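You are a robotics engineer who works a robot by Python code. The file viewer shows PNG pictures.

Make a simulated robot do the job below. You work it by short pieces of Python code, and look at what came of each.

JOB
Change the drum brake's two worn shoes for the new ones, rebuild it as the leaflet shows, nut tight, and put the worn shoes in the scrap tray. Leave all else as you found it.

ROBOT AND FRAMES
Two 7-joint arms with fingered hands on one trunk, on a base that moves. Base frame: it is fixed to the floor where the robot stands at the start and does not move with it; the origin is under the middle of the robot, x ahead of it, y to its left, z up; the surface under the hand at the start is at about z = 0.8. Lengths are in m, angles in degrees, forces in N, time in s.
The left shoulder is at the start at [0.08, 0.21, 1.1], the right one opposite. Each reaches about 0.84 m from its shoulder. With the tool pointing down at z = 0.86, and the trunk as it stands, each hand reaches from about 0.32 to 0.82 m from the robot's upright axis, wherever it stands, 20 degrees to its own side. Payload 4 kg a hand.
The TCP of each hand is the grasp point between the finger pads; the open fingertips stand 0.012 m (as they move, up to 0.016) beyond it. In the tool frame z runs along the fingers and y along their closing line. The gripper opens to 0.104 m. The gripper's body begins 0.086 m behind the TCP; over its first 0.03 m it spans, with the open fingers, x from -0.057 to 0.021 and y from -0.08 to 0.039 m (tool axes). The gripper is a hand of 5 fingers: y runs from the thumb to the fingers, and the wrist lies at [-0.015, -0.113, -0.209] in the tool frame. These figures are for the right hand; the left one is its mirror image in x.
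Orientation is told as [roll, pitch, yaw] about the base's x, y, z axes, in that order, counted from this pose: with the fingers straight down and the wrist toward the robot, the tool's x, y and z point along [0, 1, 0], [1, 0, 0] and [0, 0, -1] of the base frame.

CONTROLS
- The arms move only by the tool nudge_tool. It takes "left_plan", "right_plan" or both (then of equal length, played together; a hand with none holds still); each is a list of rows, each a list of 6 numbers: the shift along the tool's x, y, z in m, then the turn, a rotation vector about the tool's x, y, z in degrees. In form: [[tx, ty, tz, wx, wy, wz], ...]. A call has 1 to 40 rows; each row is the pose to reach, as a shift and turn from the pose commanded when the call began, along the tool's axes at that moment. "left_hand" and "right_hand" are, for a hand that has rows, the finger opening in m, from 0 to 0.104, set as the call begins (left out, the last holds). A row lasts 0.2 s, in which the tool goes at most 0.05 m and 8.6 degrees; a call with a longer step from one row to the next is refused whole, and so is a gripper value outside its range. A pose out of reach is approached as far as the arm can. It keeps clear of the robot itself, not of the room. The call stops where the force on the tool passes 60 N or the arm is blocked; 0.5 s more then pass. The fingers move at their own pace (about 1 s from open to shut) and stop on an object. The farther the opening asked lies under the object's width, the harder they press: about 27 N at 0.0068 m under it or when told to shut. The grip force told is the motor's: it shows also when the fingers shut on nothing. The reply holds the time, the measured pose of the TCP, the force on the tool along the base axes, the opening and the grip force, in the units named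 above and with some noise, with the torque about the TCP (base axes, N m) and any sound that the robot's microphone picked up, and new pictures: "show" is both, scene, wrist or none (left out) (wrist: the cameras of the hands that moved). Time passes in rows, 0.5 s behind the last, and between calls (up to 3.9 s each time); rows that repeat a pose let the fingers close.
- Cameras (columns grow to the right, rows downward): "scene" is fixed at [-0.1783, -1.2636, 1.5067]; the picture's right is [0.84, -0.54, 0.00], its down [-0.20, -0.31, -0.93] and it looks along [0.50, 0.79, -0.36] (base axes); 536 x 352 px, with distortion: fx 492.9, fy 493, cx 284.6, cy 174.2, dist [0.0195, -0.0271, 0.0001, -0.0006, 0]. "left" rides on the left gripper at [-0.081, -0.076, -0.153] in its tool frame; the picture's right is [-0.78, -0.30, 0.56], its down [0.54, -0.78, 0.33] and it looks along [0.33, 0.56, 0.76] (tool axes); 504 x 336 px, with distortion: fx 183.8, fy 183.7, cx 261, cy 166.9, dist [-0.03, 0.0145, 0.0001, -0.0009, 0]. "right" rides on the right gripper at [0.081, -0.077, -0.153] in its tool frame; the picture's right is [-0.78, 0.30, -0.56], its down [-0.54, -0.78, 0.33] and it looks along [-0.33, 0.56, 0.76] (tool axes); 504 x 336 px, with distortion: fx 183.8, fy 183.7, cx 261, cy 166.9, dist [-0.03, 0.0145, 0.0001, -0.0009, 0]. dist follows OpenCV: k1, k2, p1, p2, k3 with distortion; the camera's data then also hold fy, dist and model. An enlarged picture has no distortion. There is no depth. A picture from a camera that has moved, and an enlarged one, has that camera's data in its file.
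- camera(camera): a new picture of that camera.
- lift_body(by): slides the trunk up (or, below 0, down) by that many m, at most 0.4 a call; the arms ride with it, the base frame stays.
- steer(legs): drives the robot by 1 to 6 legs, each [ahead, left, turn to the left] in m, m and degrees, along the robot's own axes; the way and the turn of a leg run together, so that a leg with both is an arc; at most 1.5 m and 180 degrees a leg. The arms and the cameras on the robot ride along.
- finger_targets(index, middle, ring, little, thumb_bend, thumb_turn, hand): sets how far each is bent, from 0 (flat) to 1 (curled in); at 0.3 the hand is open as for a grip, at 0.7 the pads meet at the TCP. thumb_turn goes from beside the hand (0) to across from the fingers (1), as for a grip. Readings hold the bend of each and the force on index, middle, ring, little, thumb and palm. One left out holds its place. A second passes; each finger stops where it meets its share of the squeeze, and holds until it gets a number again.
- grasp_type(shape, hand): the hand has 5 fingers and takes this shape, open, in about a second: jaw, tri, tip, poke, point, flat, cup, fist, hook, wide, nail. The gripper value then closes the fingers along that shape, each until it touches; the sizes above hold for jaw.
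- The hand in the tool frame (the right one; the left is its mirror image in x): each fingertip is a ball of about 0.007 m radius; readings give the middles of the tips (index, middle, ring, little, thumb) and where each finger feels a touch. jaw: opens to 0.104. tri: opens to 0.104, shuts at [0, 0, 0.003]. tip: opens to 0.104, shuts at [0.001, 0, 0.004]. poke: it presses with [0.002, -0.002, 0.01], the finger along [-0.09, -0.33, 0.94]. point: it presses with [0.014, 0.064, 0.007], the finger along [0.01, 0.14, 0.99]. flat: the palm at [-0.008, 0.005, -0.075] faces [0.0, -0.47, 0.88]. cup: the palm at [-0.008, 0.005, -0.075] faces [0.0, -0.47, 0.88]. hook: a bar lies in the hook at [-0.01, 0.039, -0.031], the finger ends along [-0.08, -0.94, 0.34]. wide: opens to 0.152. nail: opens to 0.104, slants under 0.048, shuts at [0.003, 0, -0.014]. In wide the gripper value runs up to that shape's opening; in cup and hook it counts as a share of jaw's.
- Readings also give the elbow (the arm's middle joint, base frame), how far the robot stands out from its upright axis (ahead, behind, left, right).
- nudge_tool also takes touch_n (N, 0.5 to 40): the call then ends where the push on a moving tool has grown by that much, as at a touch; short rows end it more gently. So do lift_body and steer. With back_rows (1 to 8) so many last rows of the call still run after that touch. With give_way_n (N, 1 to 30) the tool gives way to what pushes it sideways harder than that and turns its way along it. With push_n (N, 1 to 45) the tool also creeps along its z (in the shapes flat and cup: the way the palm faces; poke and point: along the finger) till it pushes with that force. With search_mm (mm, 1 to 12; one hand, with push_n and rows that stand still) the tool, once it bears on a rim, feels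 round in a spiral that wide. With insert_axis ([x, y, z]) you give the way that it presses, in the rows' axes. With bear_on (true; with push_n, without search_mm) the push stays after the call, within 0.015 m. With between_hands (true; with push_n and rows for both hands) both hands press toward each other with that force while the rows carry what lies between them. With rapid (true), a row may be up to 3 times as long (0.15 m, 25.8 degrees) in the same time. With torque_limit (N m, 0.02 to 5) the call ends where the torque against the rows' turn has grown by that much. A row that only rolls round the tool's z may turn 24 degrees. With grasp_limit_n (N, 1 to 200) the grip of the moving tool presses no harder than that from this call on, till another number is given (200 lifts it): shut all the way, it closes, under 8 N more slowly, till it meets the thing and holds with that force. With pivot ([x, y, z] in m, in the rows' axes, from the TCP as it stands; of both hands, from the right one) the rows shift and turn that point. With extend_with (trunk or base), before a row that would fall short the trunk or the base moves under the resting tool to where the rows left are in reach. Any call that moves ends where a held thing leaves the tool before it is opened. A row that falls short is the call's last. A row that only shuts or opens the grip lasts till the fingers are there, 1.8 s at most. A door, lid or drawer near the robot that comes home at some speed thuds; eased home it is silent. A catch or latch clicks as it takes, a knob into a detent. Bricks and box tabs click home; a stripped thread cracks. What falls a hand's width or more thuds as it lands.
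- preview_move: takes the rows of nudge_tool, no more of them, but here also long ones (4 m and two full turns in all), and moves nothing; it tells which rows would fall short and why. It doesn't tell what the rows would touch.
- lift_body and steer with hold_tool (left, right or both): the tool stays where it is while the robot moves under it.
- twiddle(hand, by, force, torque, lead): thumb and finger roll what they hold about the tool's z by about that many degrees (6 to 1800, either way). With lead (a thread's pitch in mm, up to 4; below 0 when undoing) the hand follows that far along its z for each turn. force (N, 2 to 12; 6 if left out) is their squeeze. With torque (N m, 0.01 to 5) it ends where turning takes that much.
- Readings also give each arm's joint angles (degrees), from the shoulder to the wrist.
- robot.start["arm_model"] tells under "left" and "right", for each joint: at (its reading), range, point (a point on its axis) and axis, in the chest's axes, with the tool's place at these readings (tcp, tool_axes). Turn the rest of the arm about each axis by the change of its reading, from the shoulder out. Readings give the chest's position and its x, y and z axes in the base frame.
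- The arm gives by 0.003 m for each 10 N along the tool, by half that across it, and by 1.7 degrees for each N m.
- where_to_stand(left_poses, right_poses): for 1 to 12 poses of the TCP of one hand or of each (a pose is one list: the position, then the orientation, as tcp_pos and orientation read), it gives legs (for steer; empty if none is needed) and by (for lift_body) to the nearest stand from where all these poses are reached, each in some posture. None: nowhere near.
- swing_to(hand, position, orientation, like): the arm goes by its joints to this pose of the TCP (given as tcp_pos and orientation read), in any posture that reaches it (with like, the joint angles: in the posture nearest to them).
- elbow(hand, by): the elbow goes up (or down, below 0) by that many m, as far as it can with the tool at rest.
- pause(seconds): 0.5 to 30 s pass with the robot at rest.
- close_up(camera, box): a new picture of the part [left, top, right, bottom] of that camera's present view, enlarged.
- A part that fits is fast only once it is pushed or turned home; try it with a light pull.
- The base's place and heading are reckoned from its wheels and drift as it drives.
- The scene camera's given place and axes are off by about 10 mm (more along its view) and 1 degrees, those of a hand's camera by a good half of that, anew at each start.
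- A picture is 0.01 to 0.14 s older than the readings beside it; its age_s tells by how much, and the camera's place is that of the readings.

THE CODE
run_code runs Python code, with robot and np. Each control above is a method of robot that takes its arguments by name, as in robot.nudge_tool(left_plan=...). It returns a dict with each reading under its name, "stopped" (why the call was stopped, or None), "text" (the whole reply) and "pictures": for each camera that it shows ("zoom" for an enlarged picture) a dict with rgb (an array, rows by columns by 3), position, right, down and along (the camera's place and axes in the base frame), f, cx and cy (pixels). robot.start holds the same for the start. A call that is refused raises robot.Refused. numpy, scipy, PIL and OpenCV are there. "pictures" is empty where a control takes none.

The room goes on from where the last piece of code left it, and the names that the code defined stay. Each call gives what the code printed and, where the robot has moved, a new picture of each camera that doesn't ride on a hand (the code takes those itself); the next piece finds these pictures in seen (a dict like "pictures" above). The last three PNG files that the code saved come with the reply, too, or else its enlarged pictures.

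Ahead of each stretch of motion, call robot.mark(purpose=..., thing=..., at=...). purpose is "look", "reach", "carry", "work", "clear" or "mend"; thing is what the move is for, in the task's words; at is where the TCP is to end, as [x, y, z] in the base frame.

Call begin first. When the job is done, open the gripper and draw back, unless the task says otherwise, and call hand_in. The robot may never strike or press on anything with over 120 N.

Request:
begin()

```text
The code runs in /workdir/runs/start0.
time_s: 0.0
left_tcp_pos: [0.496, 0.2348, 1.0759]
left_orientation: [-0.1, 0.0, 0.1]
left_force: [0.7, 0.7, -0.3]
left_moment: [-0.01, 0.01, 0.0]
left_finger_gap: 0.1038
left_grasp_force: 0.0
left_shape: jaw
left_bend: [0.3, 0.3, 0.3, 0.3, 0.3, 0.97]
left_finger forces: [0.0, 0.0, 0.1, 0.1, 0.0, 0.0]
left_fingertips: [[-0.0058, 0.0579, 0.0025], [0.0109, 0.0586, 0.0037], [0.0283, 0.059, 0.001], [0.0431, 0.0571, -0.0192], [0.0002, -0.0591, 0.0023]]
left_joint angles: [41.1, 83.4, -37.9, 100.1, 58.3, -115.5, 34.5]
left_elbow: [0.2937, 0.4128, 1.0478]
right_tcp_pos: [0.5582, -0.1608, 1.0984]
right_orientation: [0.0, 0.2, 0.0]
right_force: [0.5, 0.2, 0.8]
right_moment: [0.01, 0.02, -0.03]
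right_finger_gap: 0.1038
right_grasp_force: 0.0
right_shape: jaw
right_bend: [0.3, 0.3, 0.3, 0.3, 0.3, 0.97]
right_finger forces: [0.0, 0.1, 0.0, 0.0, 0.0, 0.0]
right_fingertips: [[0.0064, 0.0581, 0.0033], [-0.0113, 0.0587, 0.004], [-0.029, 0.0584, 0.0002], [-0.0433, 0.0569, -0.019], [-0.0001, -0.0588, 0.0024]]
right_joint angles: [21.2, 86.5, -35.3, 84.1, 43.2, -115.5, 32.2]
right_elbow: [0.3542, -0.3301, 1.0649]
trunk travel left (down, up): [-0.475, 0.365]
robot x, y, heading: [0.0045, -0.002, 0.2]
stands out: [0.634, 0.27, 0.491, 0.402]
chest position: [0.0026, 0.0002, 1.1001]
chest axes: [[1.0, 0.0, -0.003], [0.0, 1.0, -0.0003], [0.003, 0.0003, 1.0]]
at 0 s; pictures: scene
```

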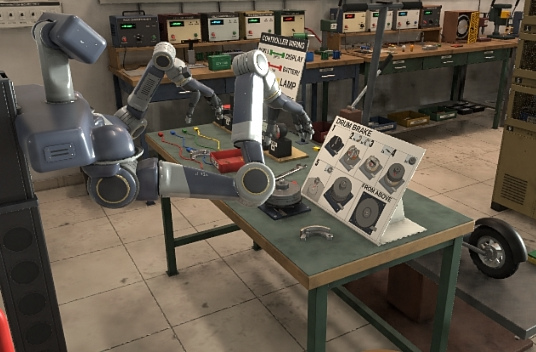

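```python
from PIL import Image
import os
print(os.getcwd())
def save(p,name,scale=1):
    im=Image.fromarray(np.asarray(p['rgb']).astype(np.uint8))
    if scale!=1: im=im.resize((int(im.width*scale),int(im.height*scale)),Image.LANCZOS)
    im.save(name)
r=robot.close_up(camera='scene',box=[295,110,430,250]); save(r['pictures']['zoom'],'leaf.png')
print(r['text'])
l=robot.camera(camera='left'); save(l['pictures']['left'],'l.png',2)
rr=robot.camera(camera='right'); save(rr['pictures']['right'],'r.png',2)
print({k:v for k,v in rr['pictures']['right'].items() if k!='rgb'})
print(robot.start.keys())
print(robot.start['arm_model'])
```

```text
/workdir/runs/start0
2.51 times; it has an f, cx and cy of its own
{'position': array([ 0.4827, -0.0803,  1.2521]), 'right': array([ 0.2969, -0.7753,  0.5575]), 'down': array([-0.7775, -0.5352, -0.3304]), 'along': array([ 0.5546, -0.3353, -0.7616]), 'f': 183.8, 'cx': 261.0, 'cy': 166.9, 'fy': 183.7, 'dist': array([-0.03  ,  0.0145,  0.0001, -0.0009,  0.    ]), 'model': 'radial', 'age_s': 0.027}
dict_keys(['stopped', 'text', 'time_s', 'left_tcp_pos', 'left_orientation', 'left_force', 'left_moment', 'left_finger_gap', 'left_grasp_force', 'left_shape', 'left_bend', 'left_finger forces', 'left_fingertips', 'left_joint angles', 'left_elbow', 'right_tcp_pos', 'right_orientation', 'right_force', 'right_moment', 'right_finger_gap', 'right_grasp_force', 'right_shape', 'right_bend', 'right_finger forces', 'right_fingertips', 'right_joint angles', 'right_elbow', 'trunk travel left (down, up)', 'robot x, y, heading', 'stands out', 'chest position', 'chest axes', 'pictures', 'arm_model'])
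{'left': {'at': [41.14, 83.36, -37.85, 100.11, 58.27, -115.45, 34.49], 'range': [[-107.0, 107.0], [-66.0, 124.0], [-147.0, 147.0], [2.0, 147.0], [-164.0, 164.0], [-115.0, 115.0], [-172.0, 172.0]], 'point': [[0.0764, 0.2096, 0.0704], [0.0766, 0.2096, 0.0004], [0.144, 0.2685, -0.0098], [0.2918, 0.4137, -0.0492], [0.3072, 0.3532, 0.0264], [0.3748, 0.249, 0.1882], [0.4172, 0.249, 0.1325]], 'axis': [[-0.003, -0.0003, 1.0], [0.6579, -0.7531, 0.0018], [-0.7484, -0.6535, 0.1131], [0.4679, -0.6411, -0.6083], [-0.3313, 0.5109, -0.7932], [-0.4508, -0.8243, -0.3426], [-0.606, 0.0008, 0.7955]], 'slides': [False, False, False, False, False, False, False], 'tcp': [0.4894, 0.2338, -0.0204], 'tool_axes': [[0.0004, 1.0, -0.0007], [1.0, -0.0004, 0.0053], [0.0053, -0.0007, -1.0]]}, 'right': {'at': [21.17, 86.48, -35.28, 84.14, 43.18, -115.51, 32.19], 'range': [[-107.0, 107.0], [-66.0, 124.0], [-147.0, 147.0], [2.0, 147.0], [-164.0, 164.0], [-115.0, 115.0], [-172.0, 172.0]], 'point': [[0.0764, -0.2104, 0.0703], [0.0767, -0.2104, 0.0003], [0.1604, -0.2428, -0.005], [0.3509, -0.3289, -0.0337], [0.3662, -0.2745, 0.0465], [0.4369, -0.1764, 0.2108], [0.4793, -0.1764, 0.1551]], 'axis': [[0.003, 0.0003, -1.0], [-0.3611, -0.9325, -0.0014], [0.931, -0.3604, -0.0587], [-0.2634, -0.7743, 0.5754], [0.3466, 0.4807, 0.8055], [0.424, -0.8463, 0.3226], [0.6059, 0.0003, -0.7956]], 'slides': [False, False, False, False, False, False, False], 'tcp': [0.5514, -0.1614, 0.0022], 'tool_axes': [[-0.0002, 1.0, 0.0002], [1.0, 0.0002, 0.0051], [0.0051, 0.0002, -1.0]]}}
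at 0 s; pictures: leaf.png, l.png, r.png
```

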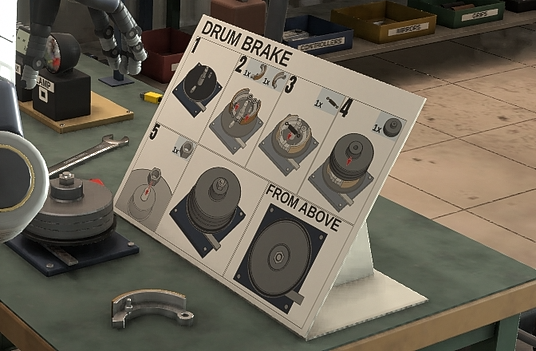

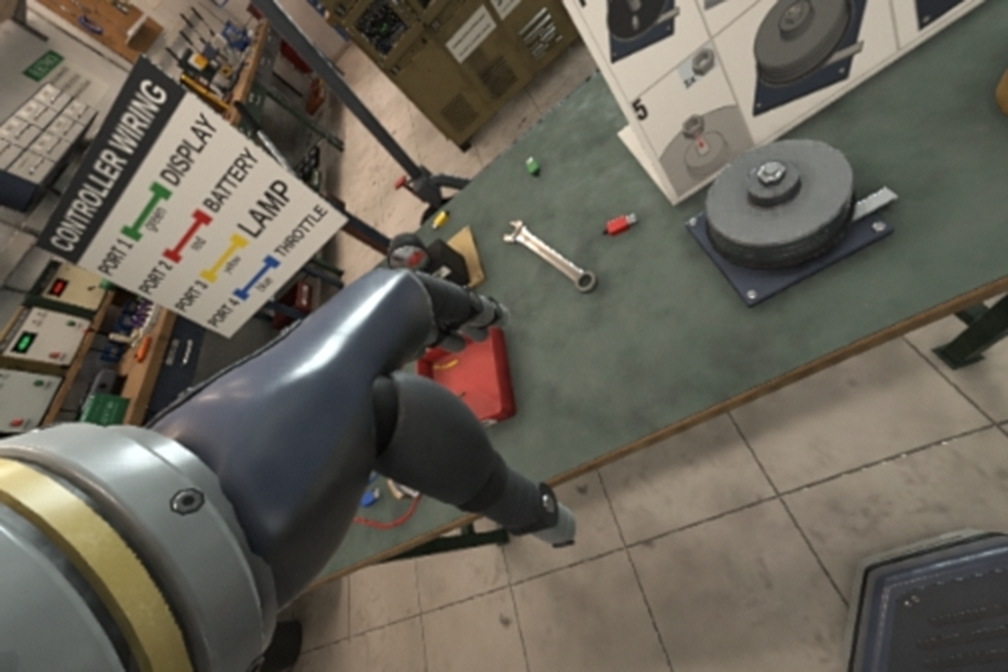

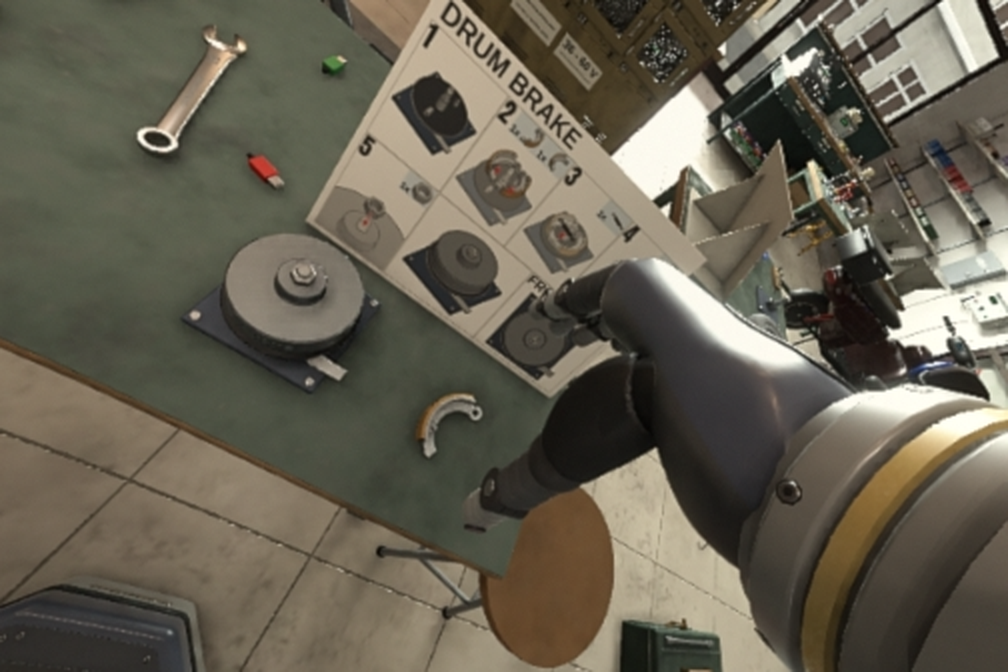

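```python
def zoom(cam,box,name,scale=2):
    r=robot.close_up(camera=cam,box=box); p=r['pictures']['zoom']; save(p,name,scale); return p
p=zoom('right',[195,25,275,110],'a.png'); print({k:v for k,v in p.items() if k!='rgb'}, p['rgb'].shape)
p=zoom('scene',[335,120,400,165],'b.png')
p=zoom('scene',[345,140,420,190],'c.png')
```

```text
{'position': array([ 0.4827, -0.0803,  1.2521]), 'right': array([ 0.2969, -0.7753,  0.5575]), 'down': array([-0.7775, -0.5352, -0.3304]), 'along': array([ 0.5546, -0.3353, -0.7616]), 'f': 701.7, 'cx': 352.1, 'cy': 549.5, 'age_s': 0.027} (332, 504, 3)
at 0 s; pictures: a.png, b.png, c.png
```

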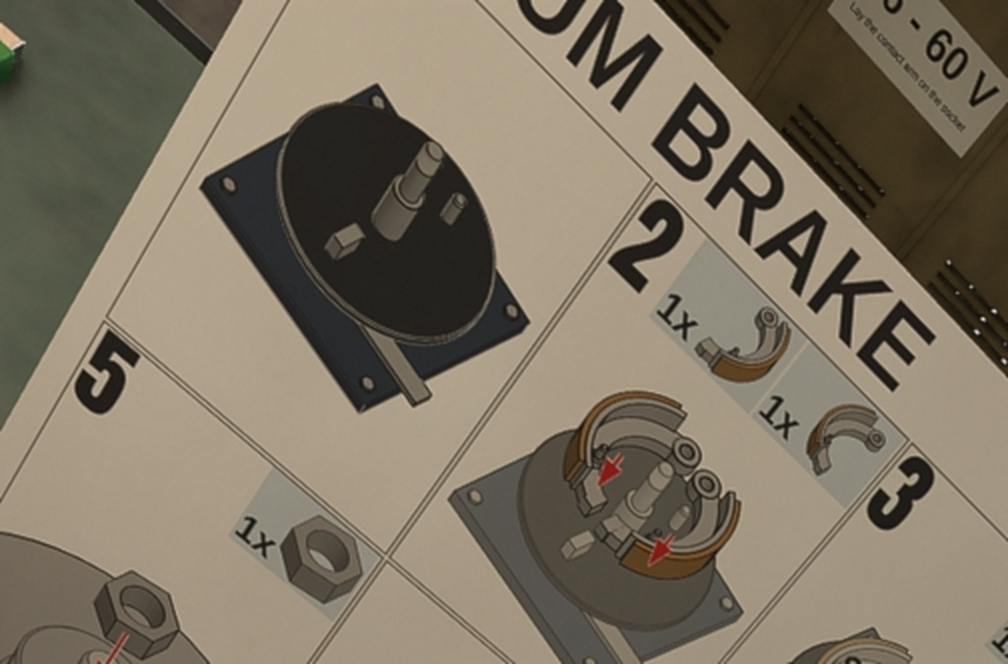

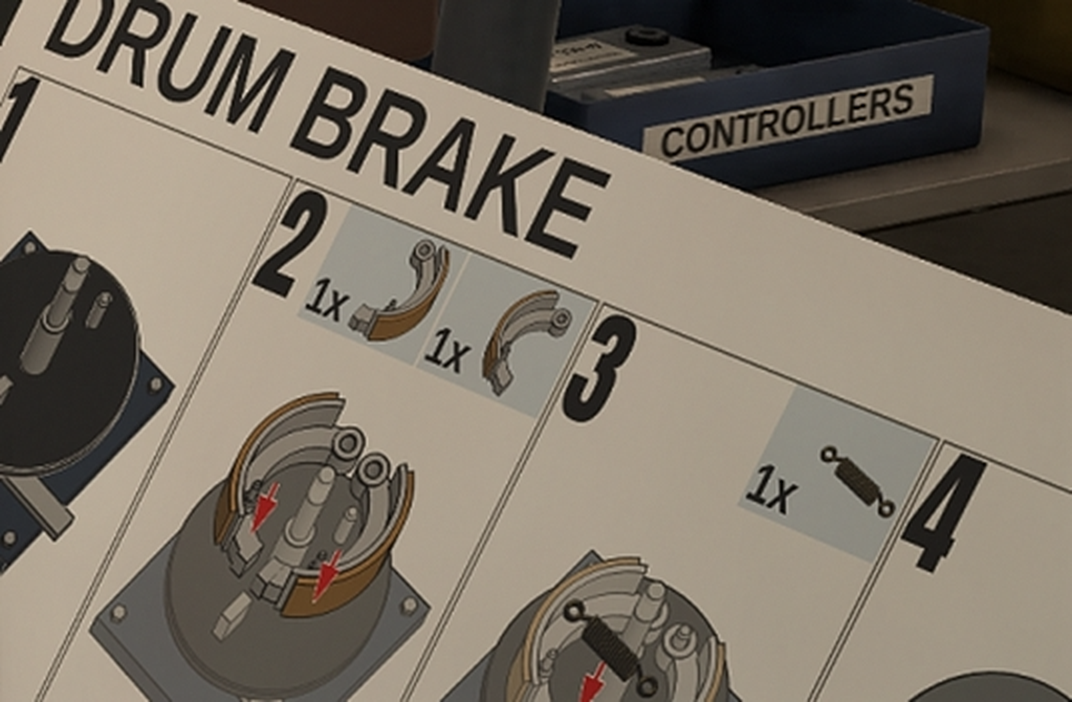

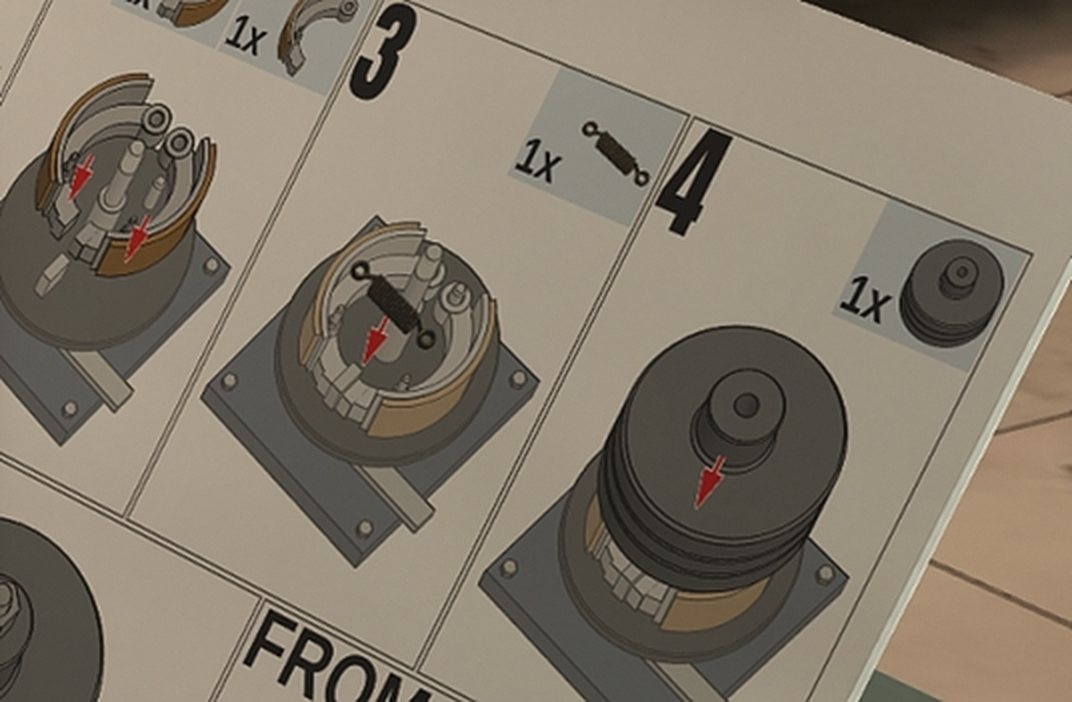

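```python
p=zoom('right',[218,55,274,115],'a.png')
p=zoom('right',[252,88,325,142],'b.png')
p=zoom('right',[155,75,265,165],'c.png')
```

```text
at 0 s; pictures: a.png, b.png, c.png
```

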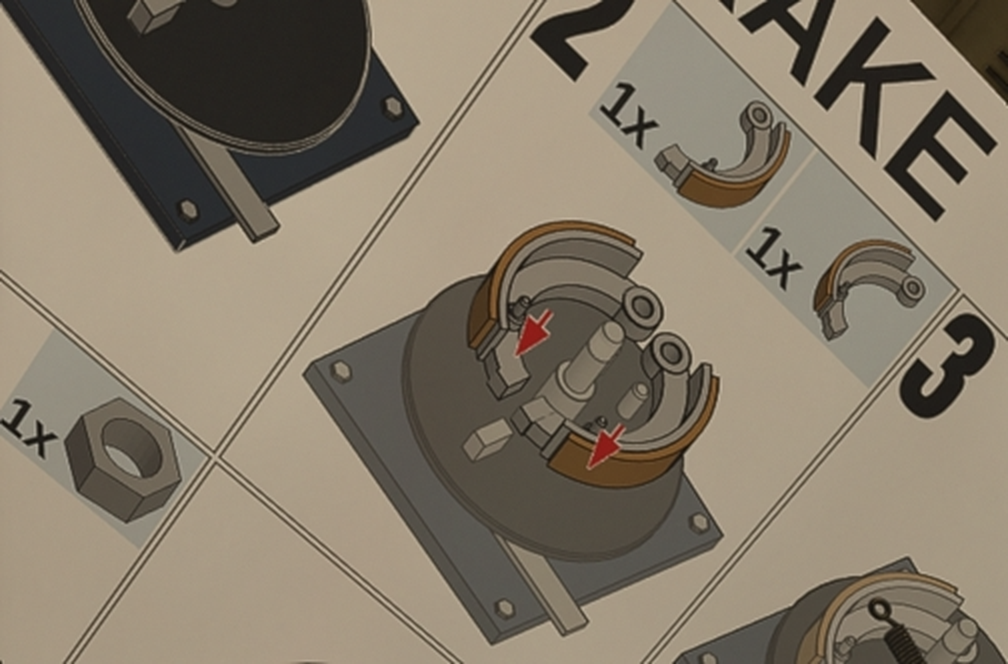

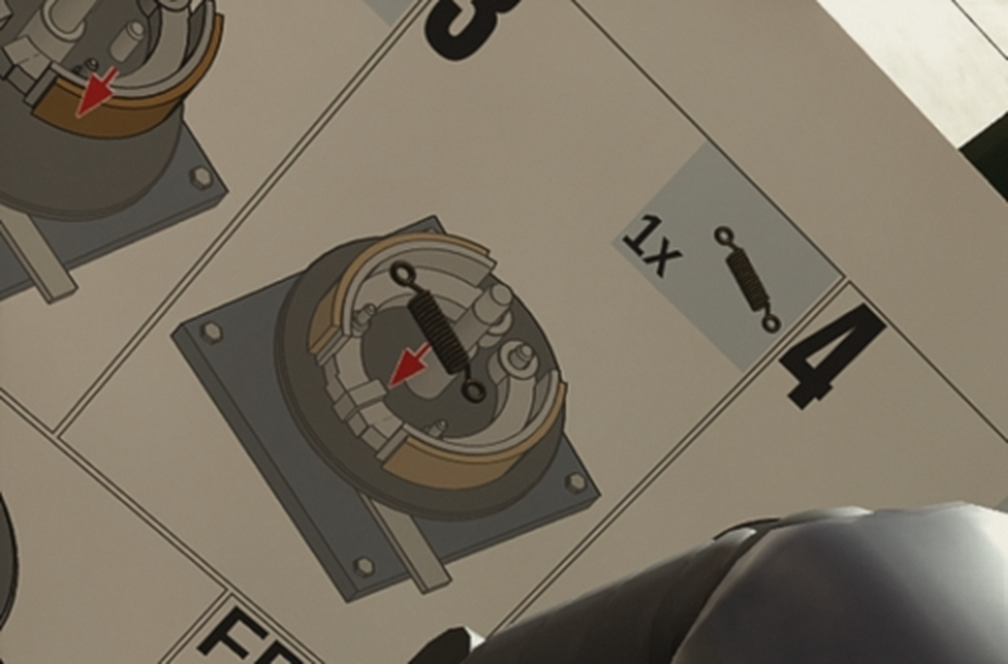

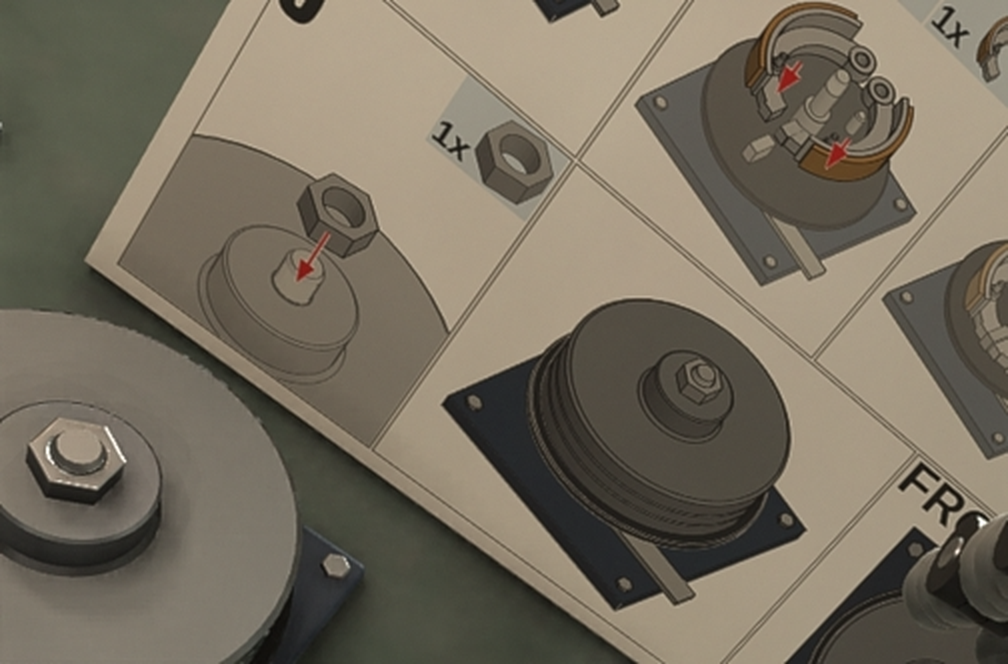

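```python
p=zoom('right',[85,105,200,205],'a.png')
p=zoom('right',[190,180,260,240],'b.png')
p=zoom('left',[335,55,455,160],'c.png')
```

```text
at 0 s; pictures: a.png, b.png, c.png
```

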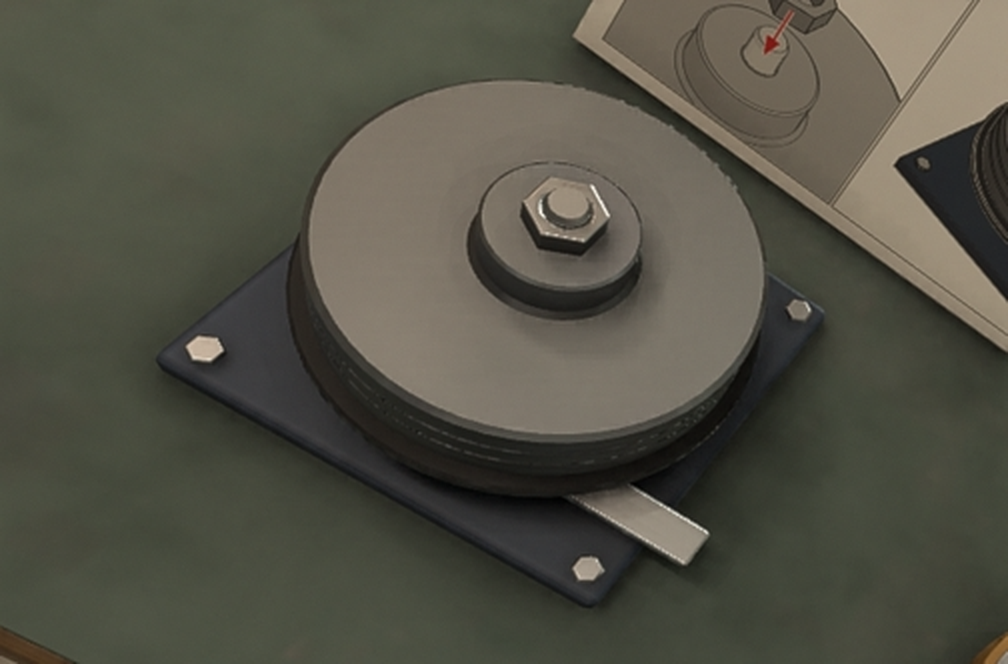

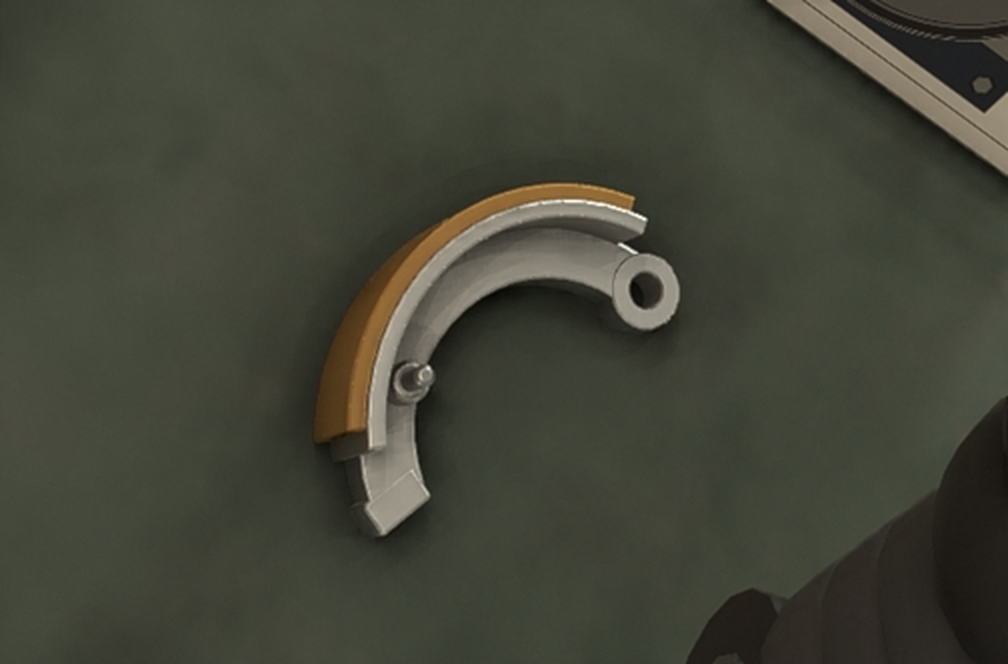

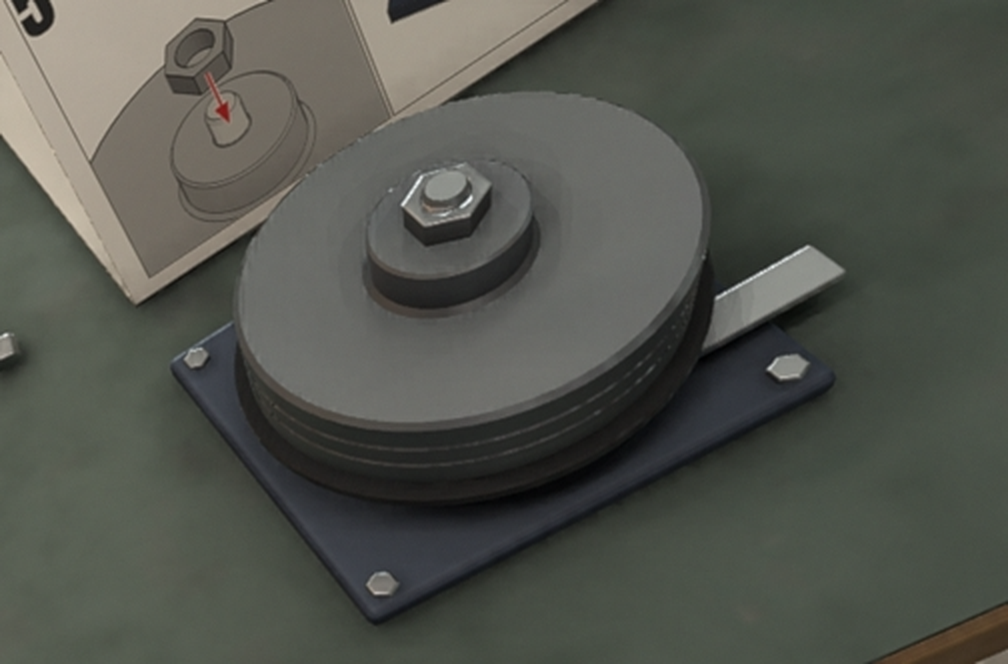

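```python
p=zoom('scene',[140,100,300,205],'a.png')
p=zoom('left',[170,90,330,280],'b.png')
p=zoom('scene',[255,165,345,245],'c.png')
```

```text
at 0 s; pictures: a.png, b.png, c.png
```

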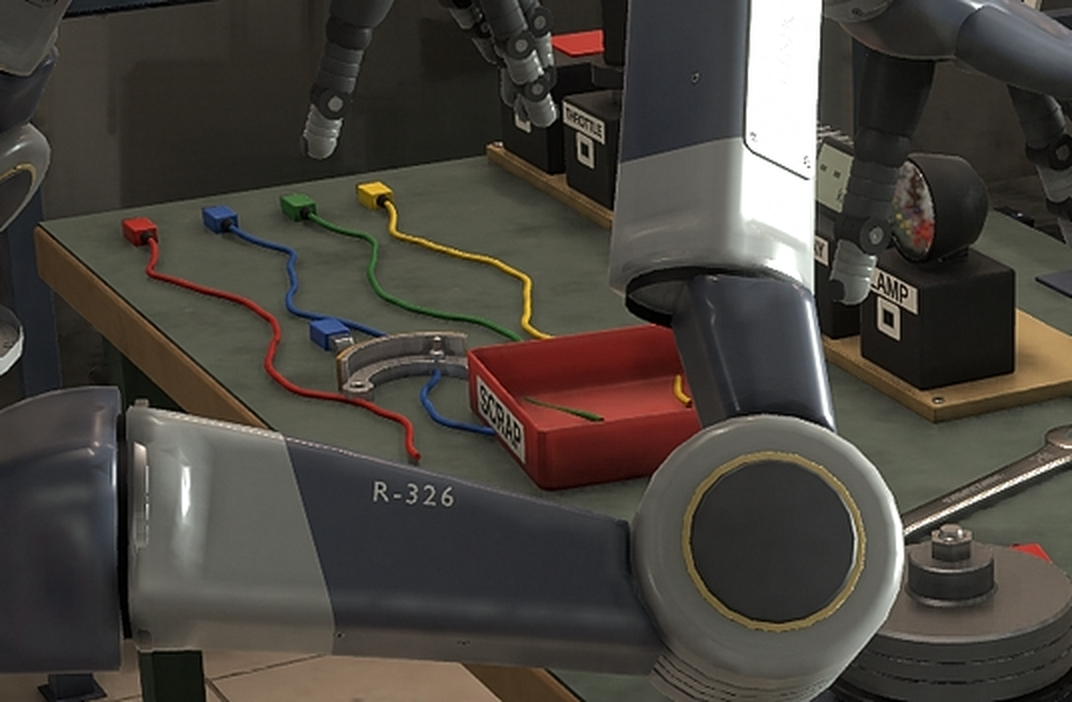

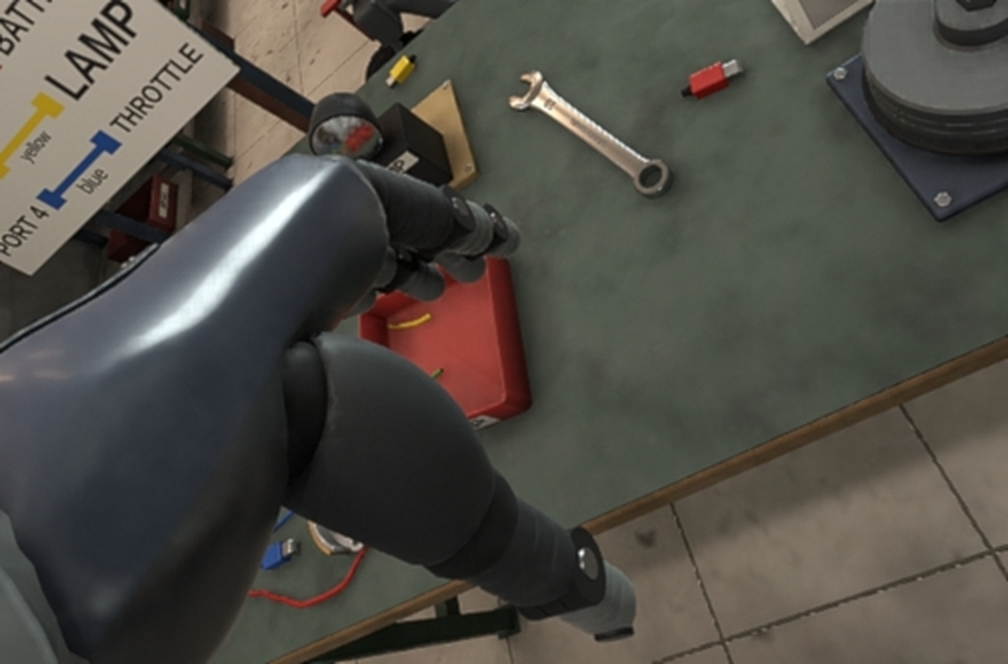

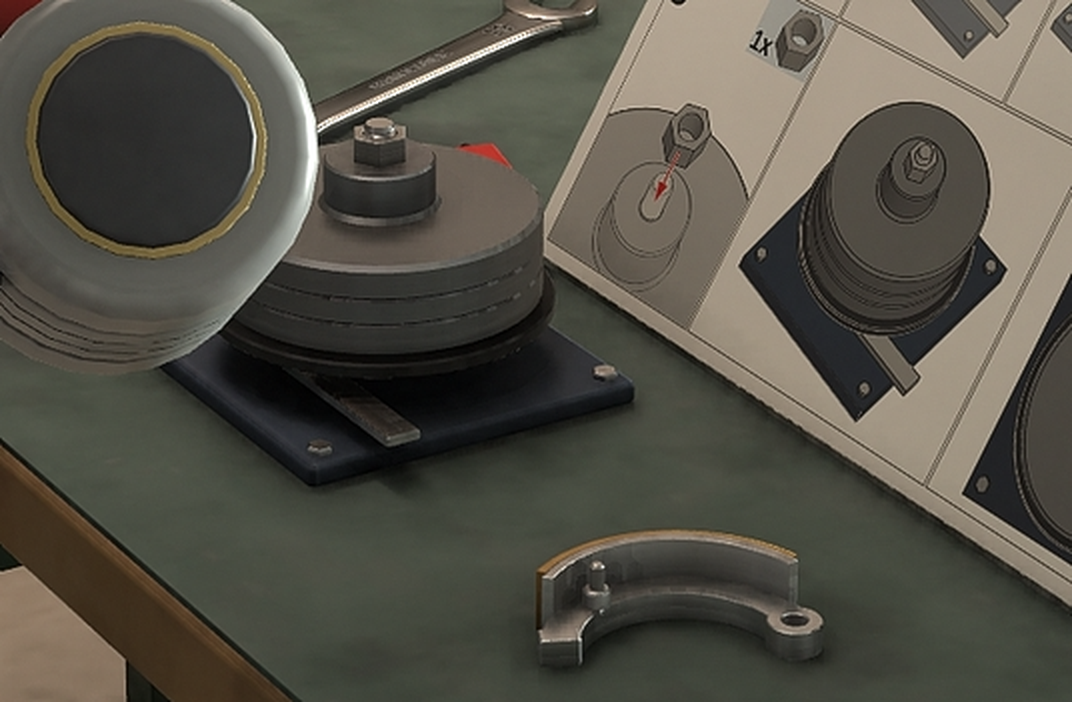

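```python
import cv2
from scipy.spatial.transform import Rotation as Rot
from scipy.optimize import least_squares
np.set_printoptions(precision=4,suppress=True,linewidth=150)
P={}
def zoom(cam,box,name,scale=2):
    r=robot.close_up(camera=cam,box=[float(b) for b in box]); p=dict(r['pictures']['zoom']); p['scale']=scale; P[name]=p; save(p,name+'.png',scale); return p
def shot(cam,name,scale=2):
    r=robot.camera(camera=cam); p=dict(r['pictures'][cam]); p['scale']=scale; P[name]=p; save(p,name+'.png',scale); return p
def ray(p,u,v):
    if isinstance(p,str): p=P[p]
    s=p.get('scale',1); u=(u+0.5)/s-0.5; v=(v+0.5)/s-0.5
    x=(u-p['cx'])/p['f']; y=(v-p['cy'])/p.get('fy',p['f'])
    if 'dist' in p and p['dist'] is not None:
        xy=cv2.undistortPoints(np.array([[[x,y]]],float),np.eye(3),np.array(p['dist'],float))[0,0]; x,y=xy
    d=np.array(p['along'])+x*np.array(p['right'])+y*np.array(p['down'])
    return np.array(p['position']),d/np.linalg.norm(d)
def onz(p,u,v,z):
    o,d=ray(p,u,v); return o+d*(z-o[2])/d[2]
def proj(p,X):
    if isinstance(p,str): p=P[p]
    X=np.atleast_2d(X)-np.array(p['position'])
    c=np.stack([X@np.array(p['right']),X@np.array(p['down']),X@np.array(p['along'])],1)
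    x=c[:,0]/c[:,2]; y=c[:,1]/c[:,2]
    if 'dist' in p and p['dist'] is not None:
        k1,k2,p1,p2,k3=p['dist']; r2=x*x+y*y; k=1+k1*r2+k2*r2**2+k3*r2**3
        x,y=x*k+2*p1*x*y+p2*(r2+2*x*x), y*k+p1*(r2+2*y*y)+2*p2*x*y
    s=p.get('scale',1)
    u=x*p['f']+p['cx']; v=y*p.get('fy',p['f'])+p['cy']
    return np.stack([(u+0.5)*s-0.5,(v+0.5)*s-0.5],1)
def tri(*obs):
    A=np.zeros((3,3)); b=np.zeros(3); rs=[]
    for p,u,v in obs:
        o,d=ray(p,u,v); M=np.eye(3)-np.outer(d,d); A+=M; b+=M@o; rs.append((o,M))
    X=np.linalg.solve(A,b)
    return X,[round(float(np.linalg.norm(M@(X-o))),4) for o,M in rs]
zoom('right',[85,105,200,205],'R0'); zoom('left',[335,55,455,160],'L0'); zoom('scene',[255,165,345,245],'S0')
print('stud',tri(('R0',567,203),('L0',446,186)),tri(('R0',567,203),('L0',446,186),('S0',379,124)))
print('bolt near left',tri(('R0',205,348),('L0',382,583)))
print('bolt near right',tri(('R0',588,568),('L0',787,367)),tri(('R0',588,568),('L0',787,367),('S0',319,445)))
print('bolt far right',tri(('R0',799,309),('S0',605,370)))
print('lever',tri(('R0',686,565),('L0',845,270)),tri(('R0',709,533),('L0',809,246)))
```

```text
stud (array([ 0.6647, -0.0014,  0.8847]), [0.001, 0.001]) (array([0.6424, 0.0053, 0.9059]), [0.0156, 0.0082, 0.0187])
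bolt near left (array([0.6051, 0.065 , 0.7896]), [0.0006, 0.0006])
bolt near right (array([ 0.5985, -0.0612,  0.7909]), [0.0013, 0.0013]) (array([ 0.5822, -0.0519,  0.8113]), [0.0143, 0.009, 0.0202])
bolt far right (array([ 0.6927, -0.0641,  0.82  ]), [0.0142, 0.0142])
lever (array([ 0.6122, -0.0865,  0.8005]), [0.0016, 0.0016]) (array([ 0.6257, -0.0869,  0.8   ]), [0.0015, 0.0015])
at 0 s; pictures: R0.png, L0.png, S0.png
```

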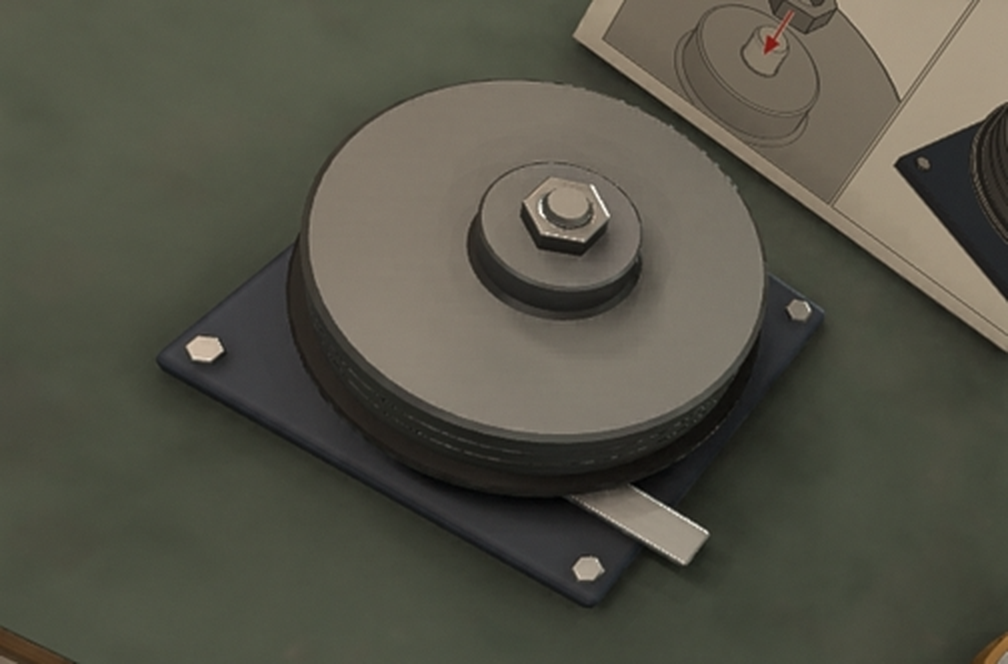

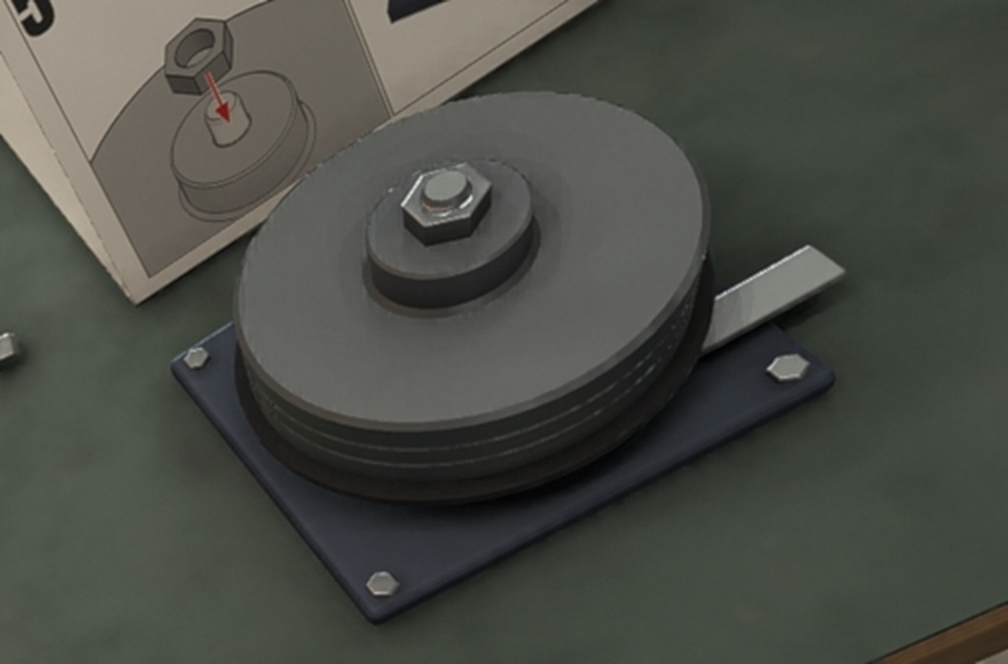

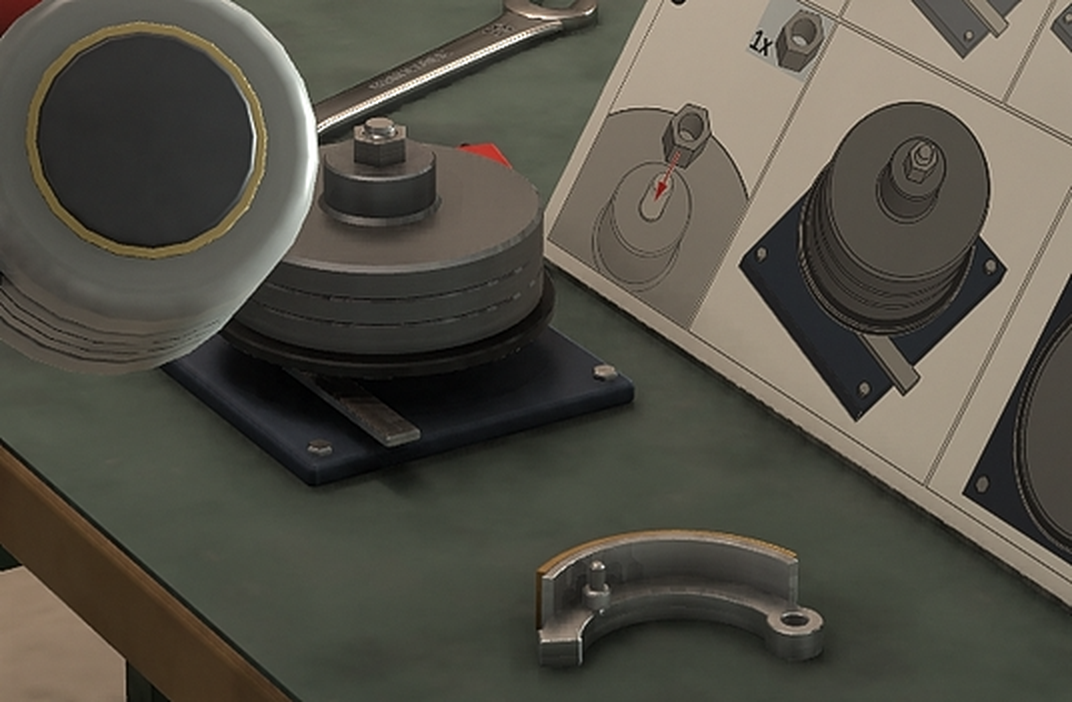

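```python
zoom('right',[55,5,155,100],'R0s'); zoom('left',[240,100,330,155],'L0s'); zoom('right',[130,120,172,152],'R0n')
```

```text
at 0 s; pictures: R0s.png, L0s.png, R0n.png
```

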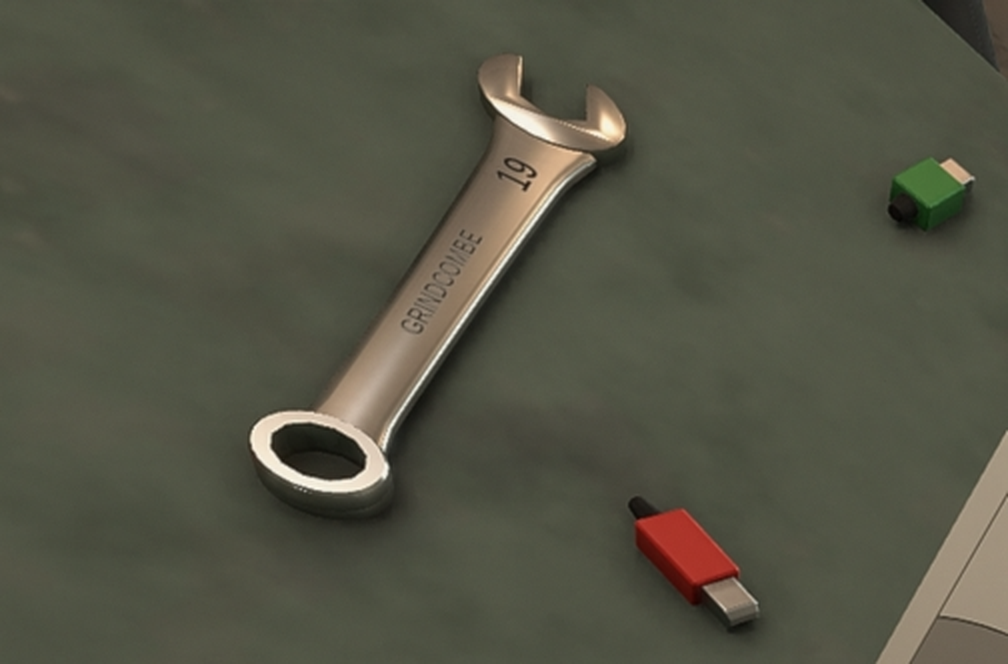

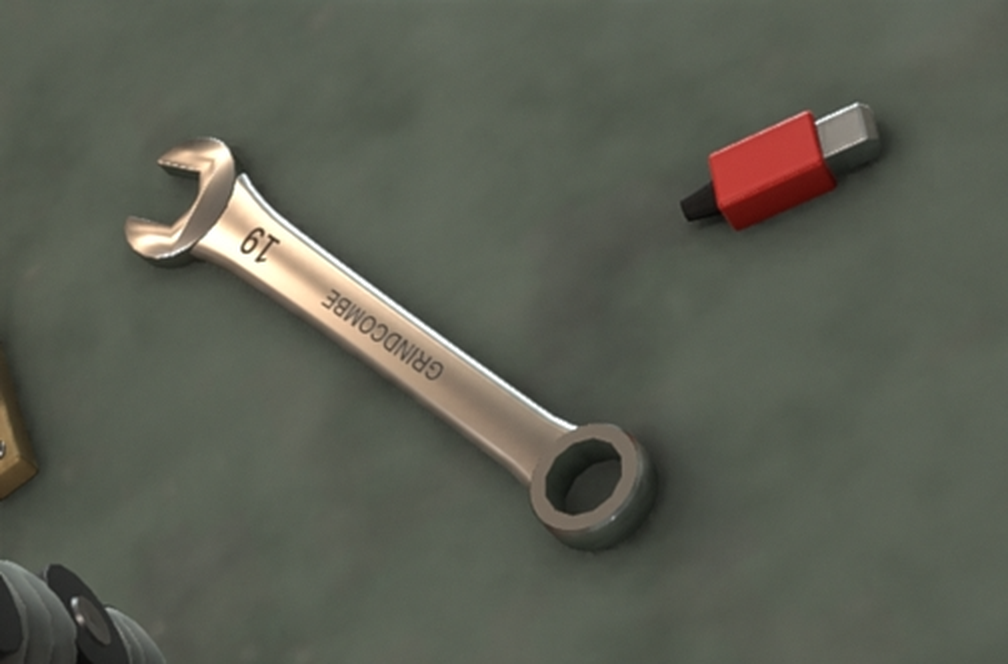

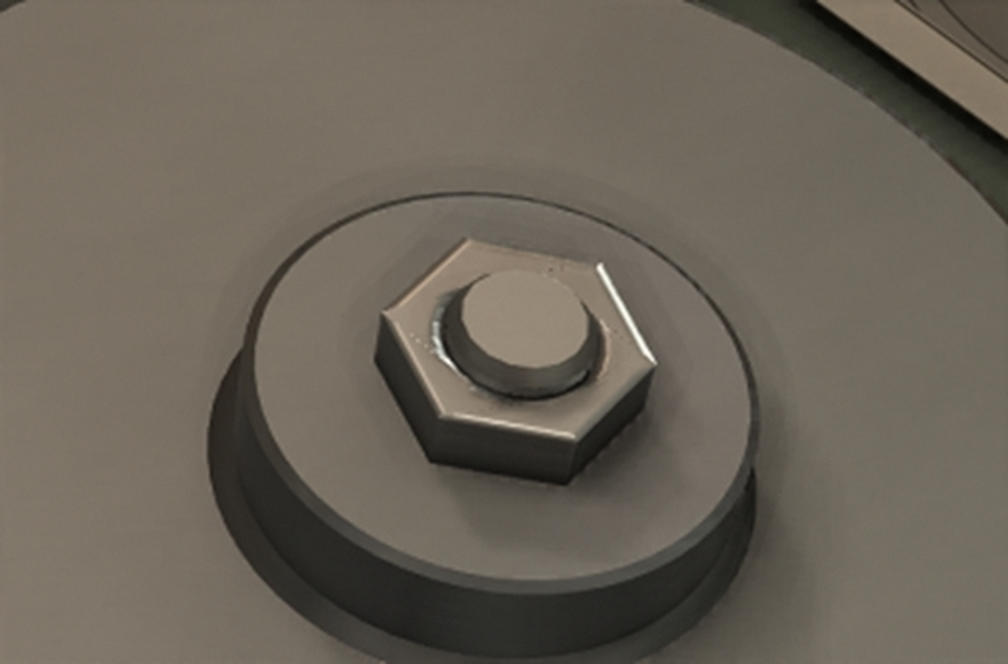

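```python
zoom('scene',[175,135,255,185],'S0t'); zoom('scene',[275,165,315,195],'S0n'); zoom('scene',[265,135,335,185],'S0s')
```

```text
at 0 s; pictures: S0t.png, S0n.png, S0s.png
```

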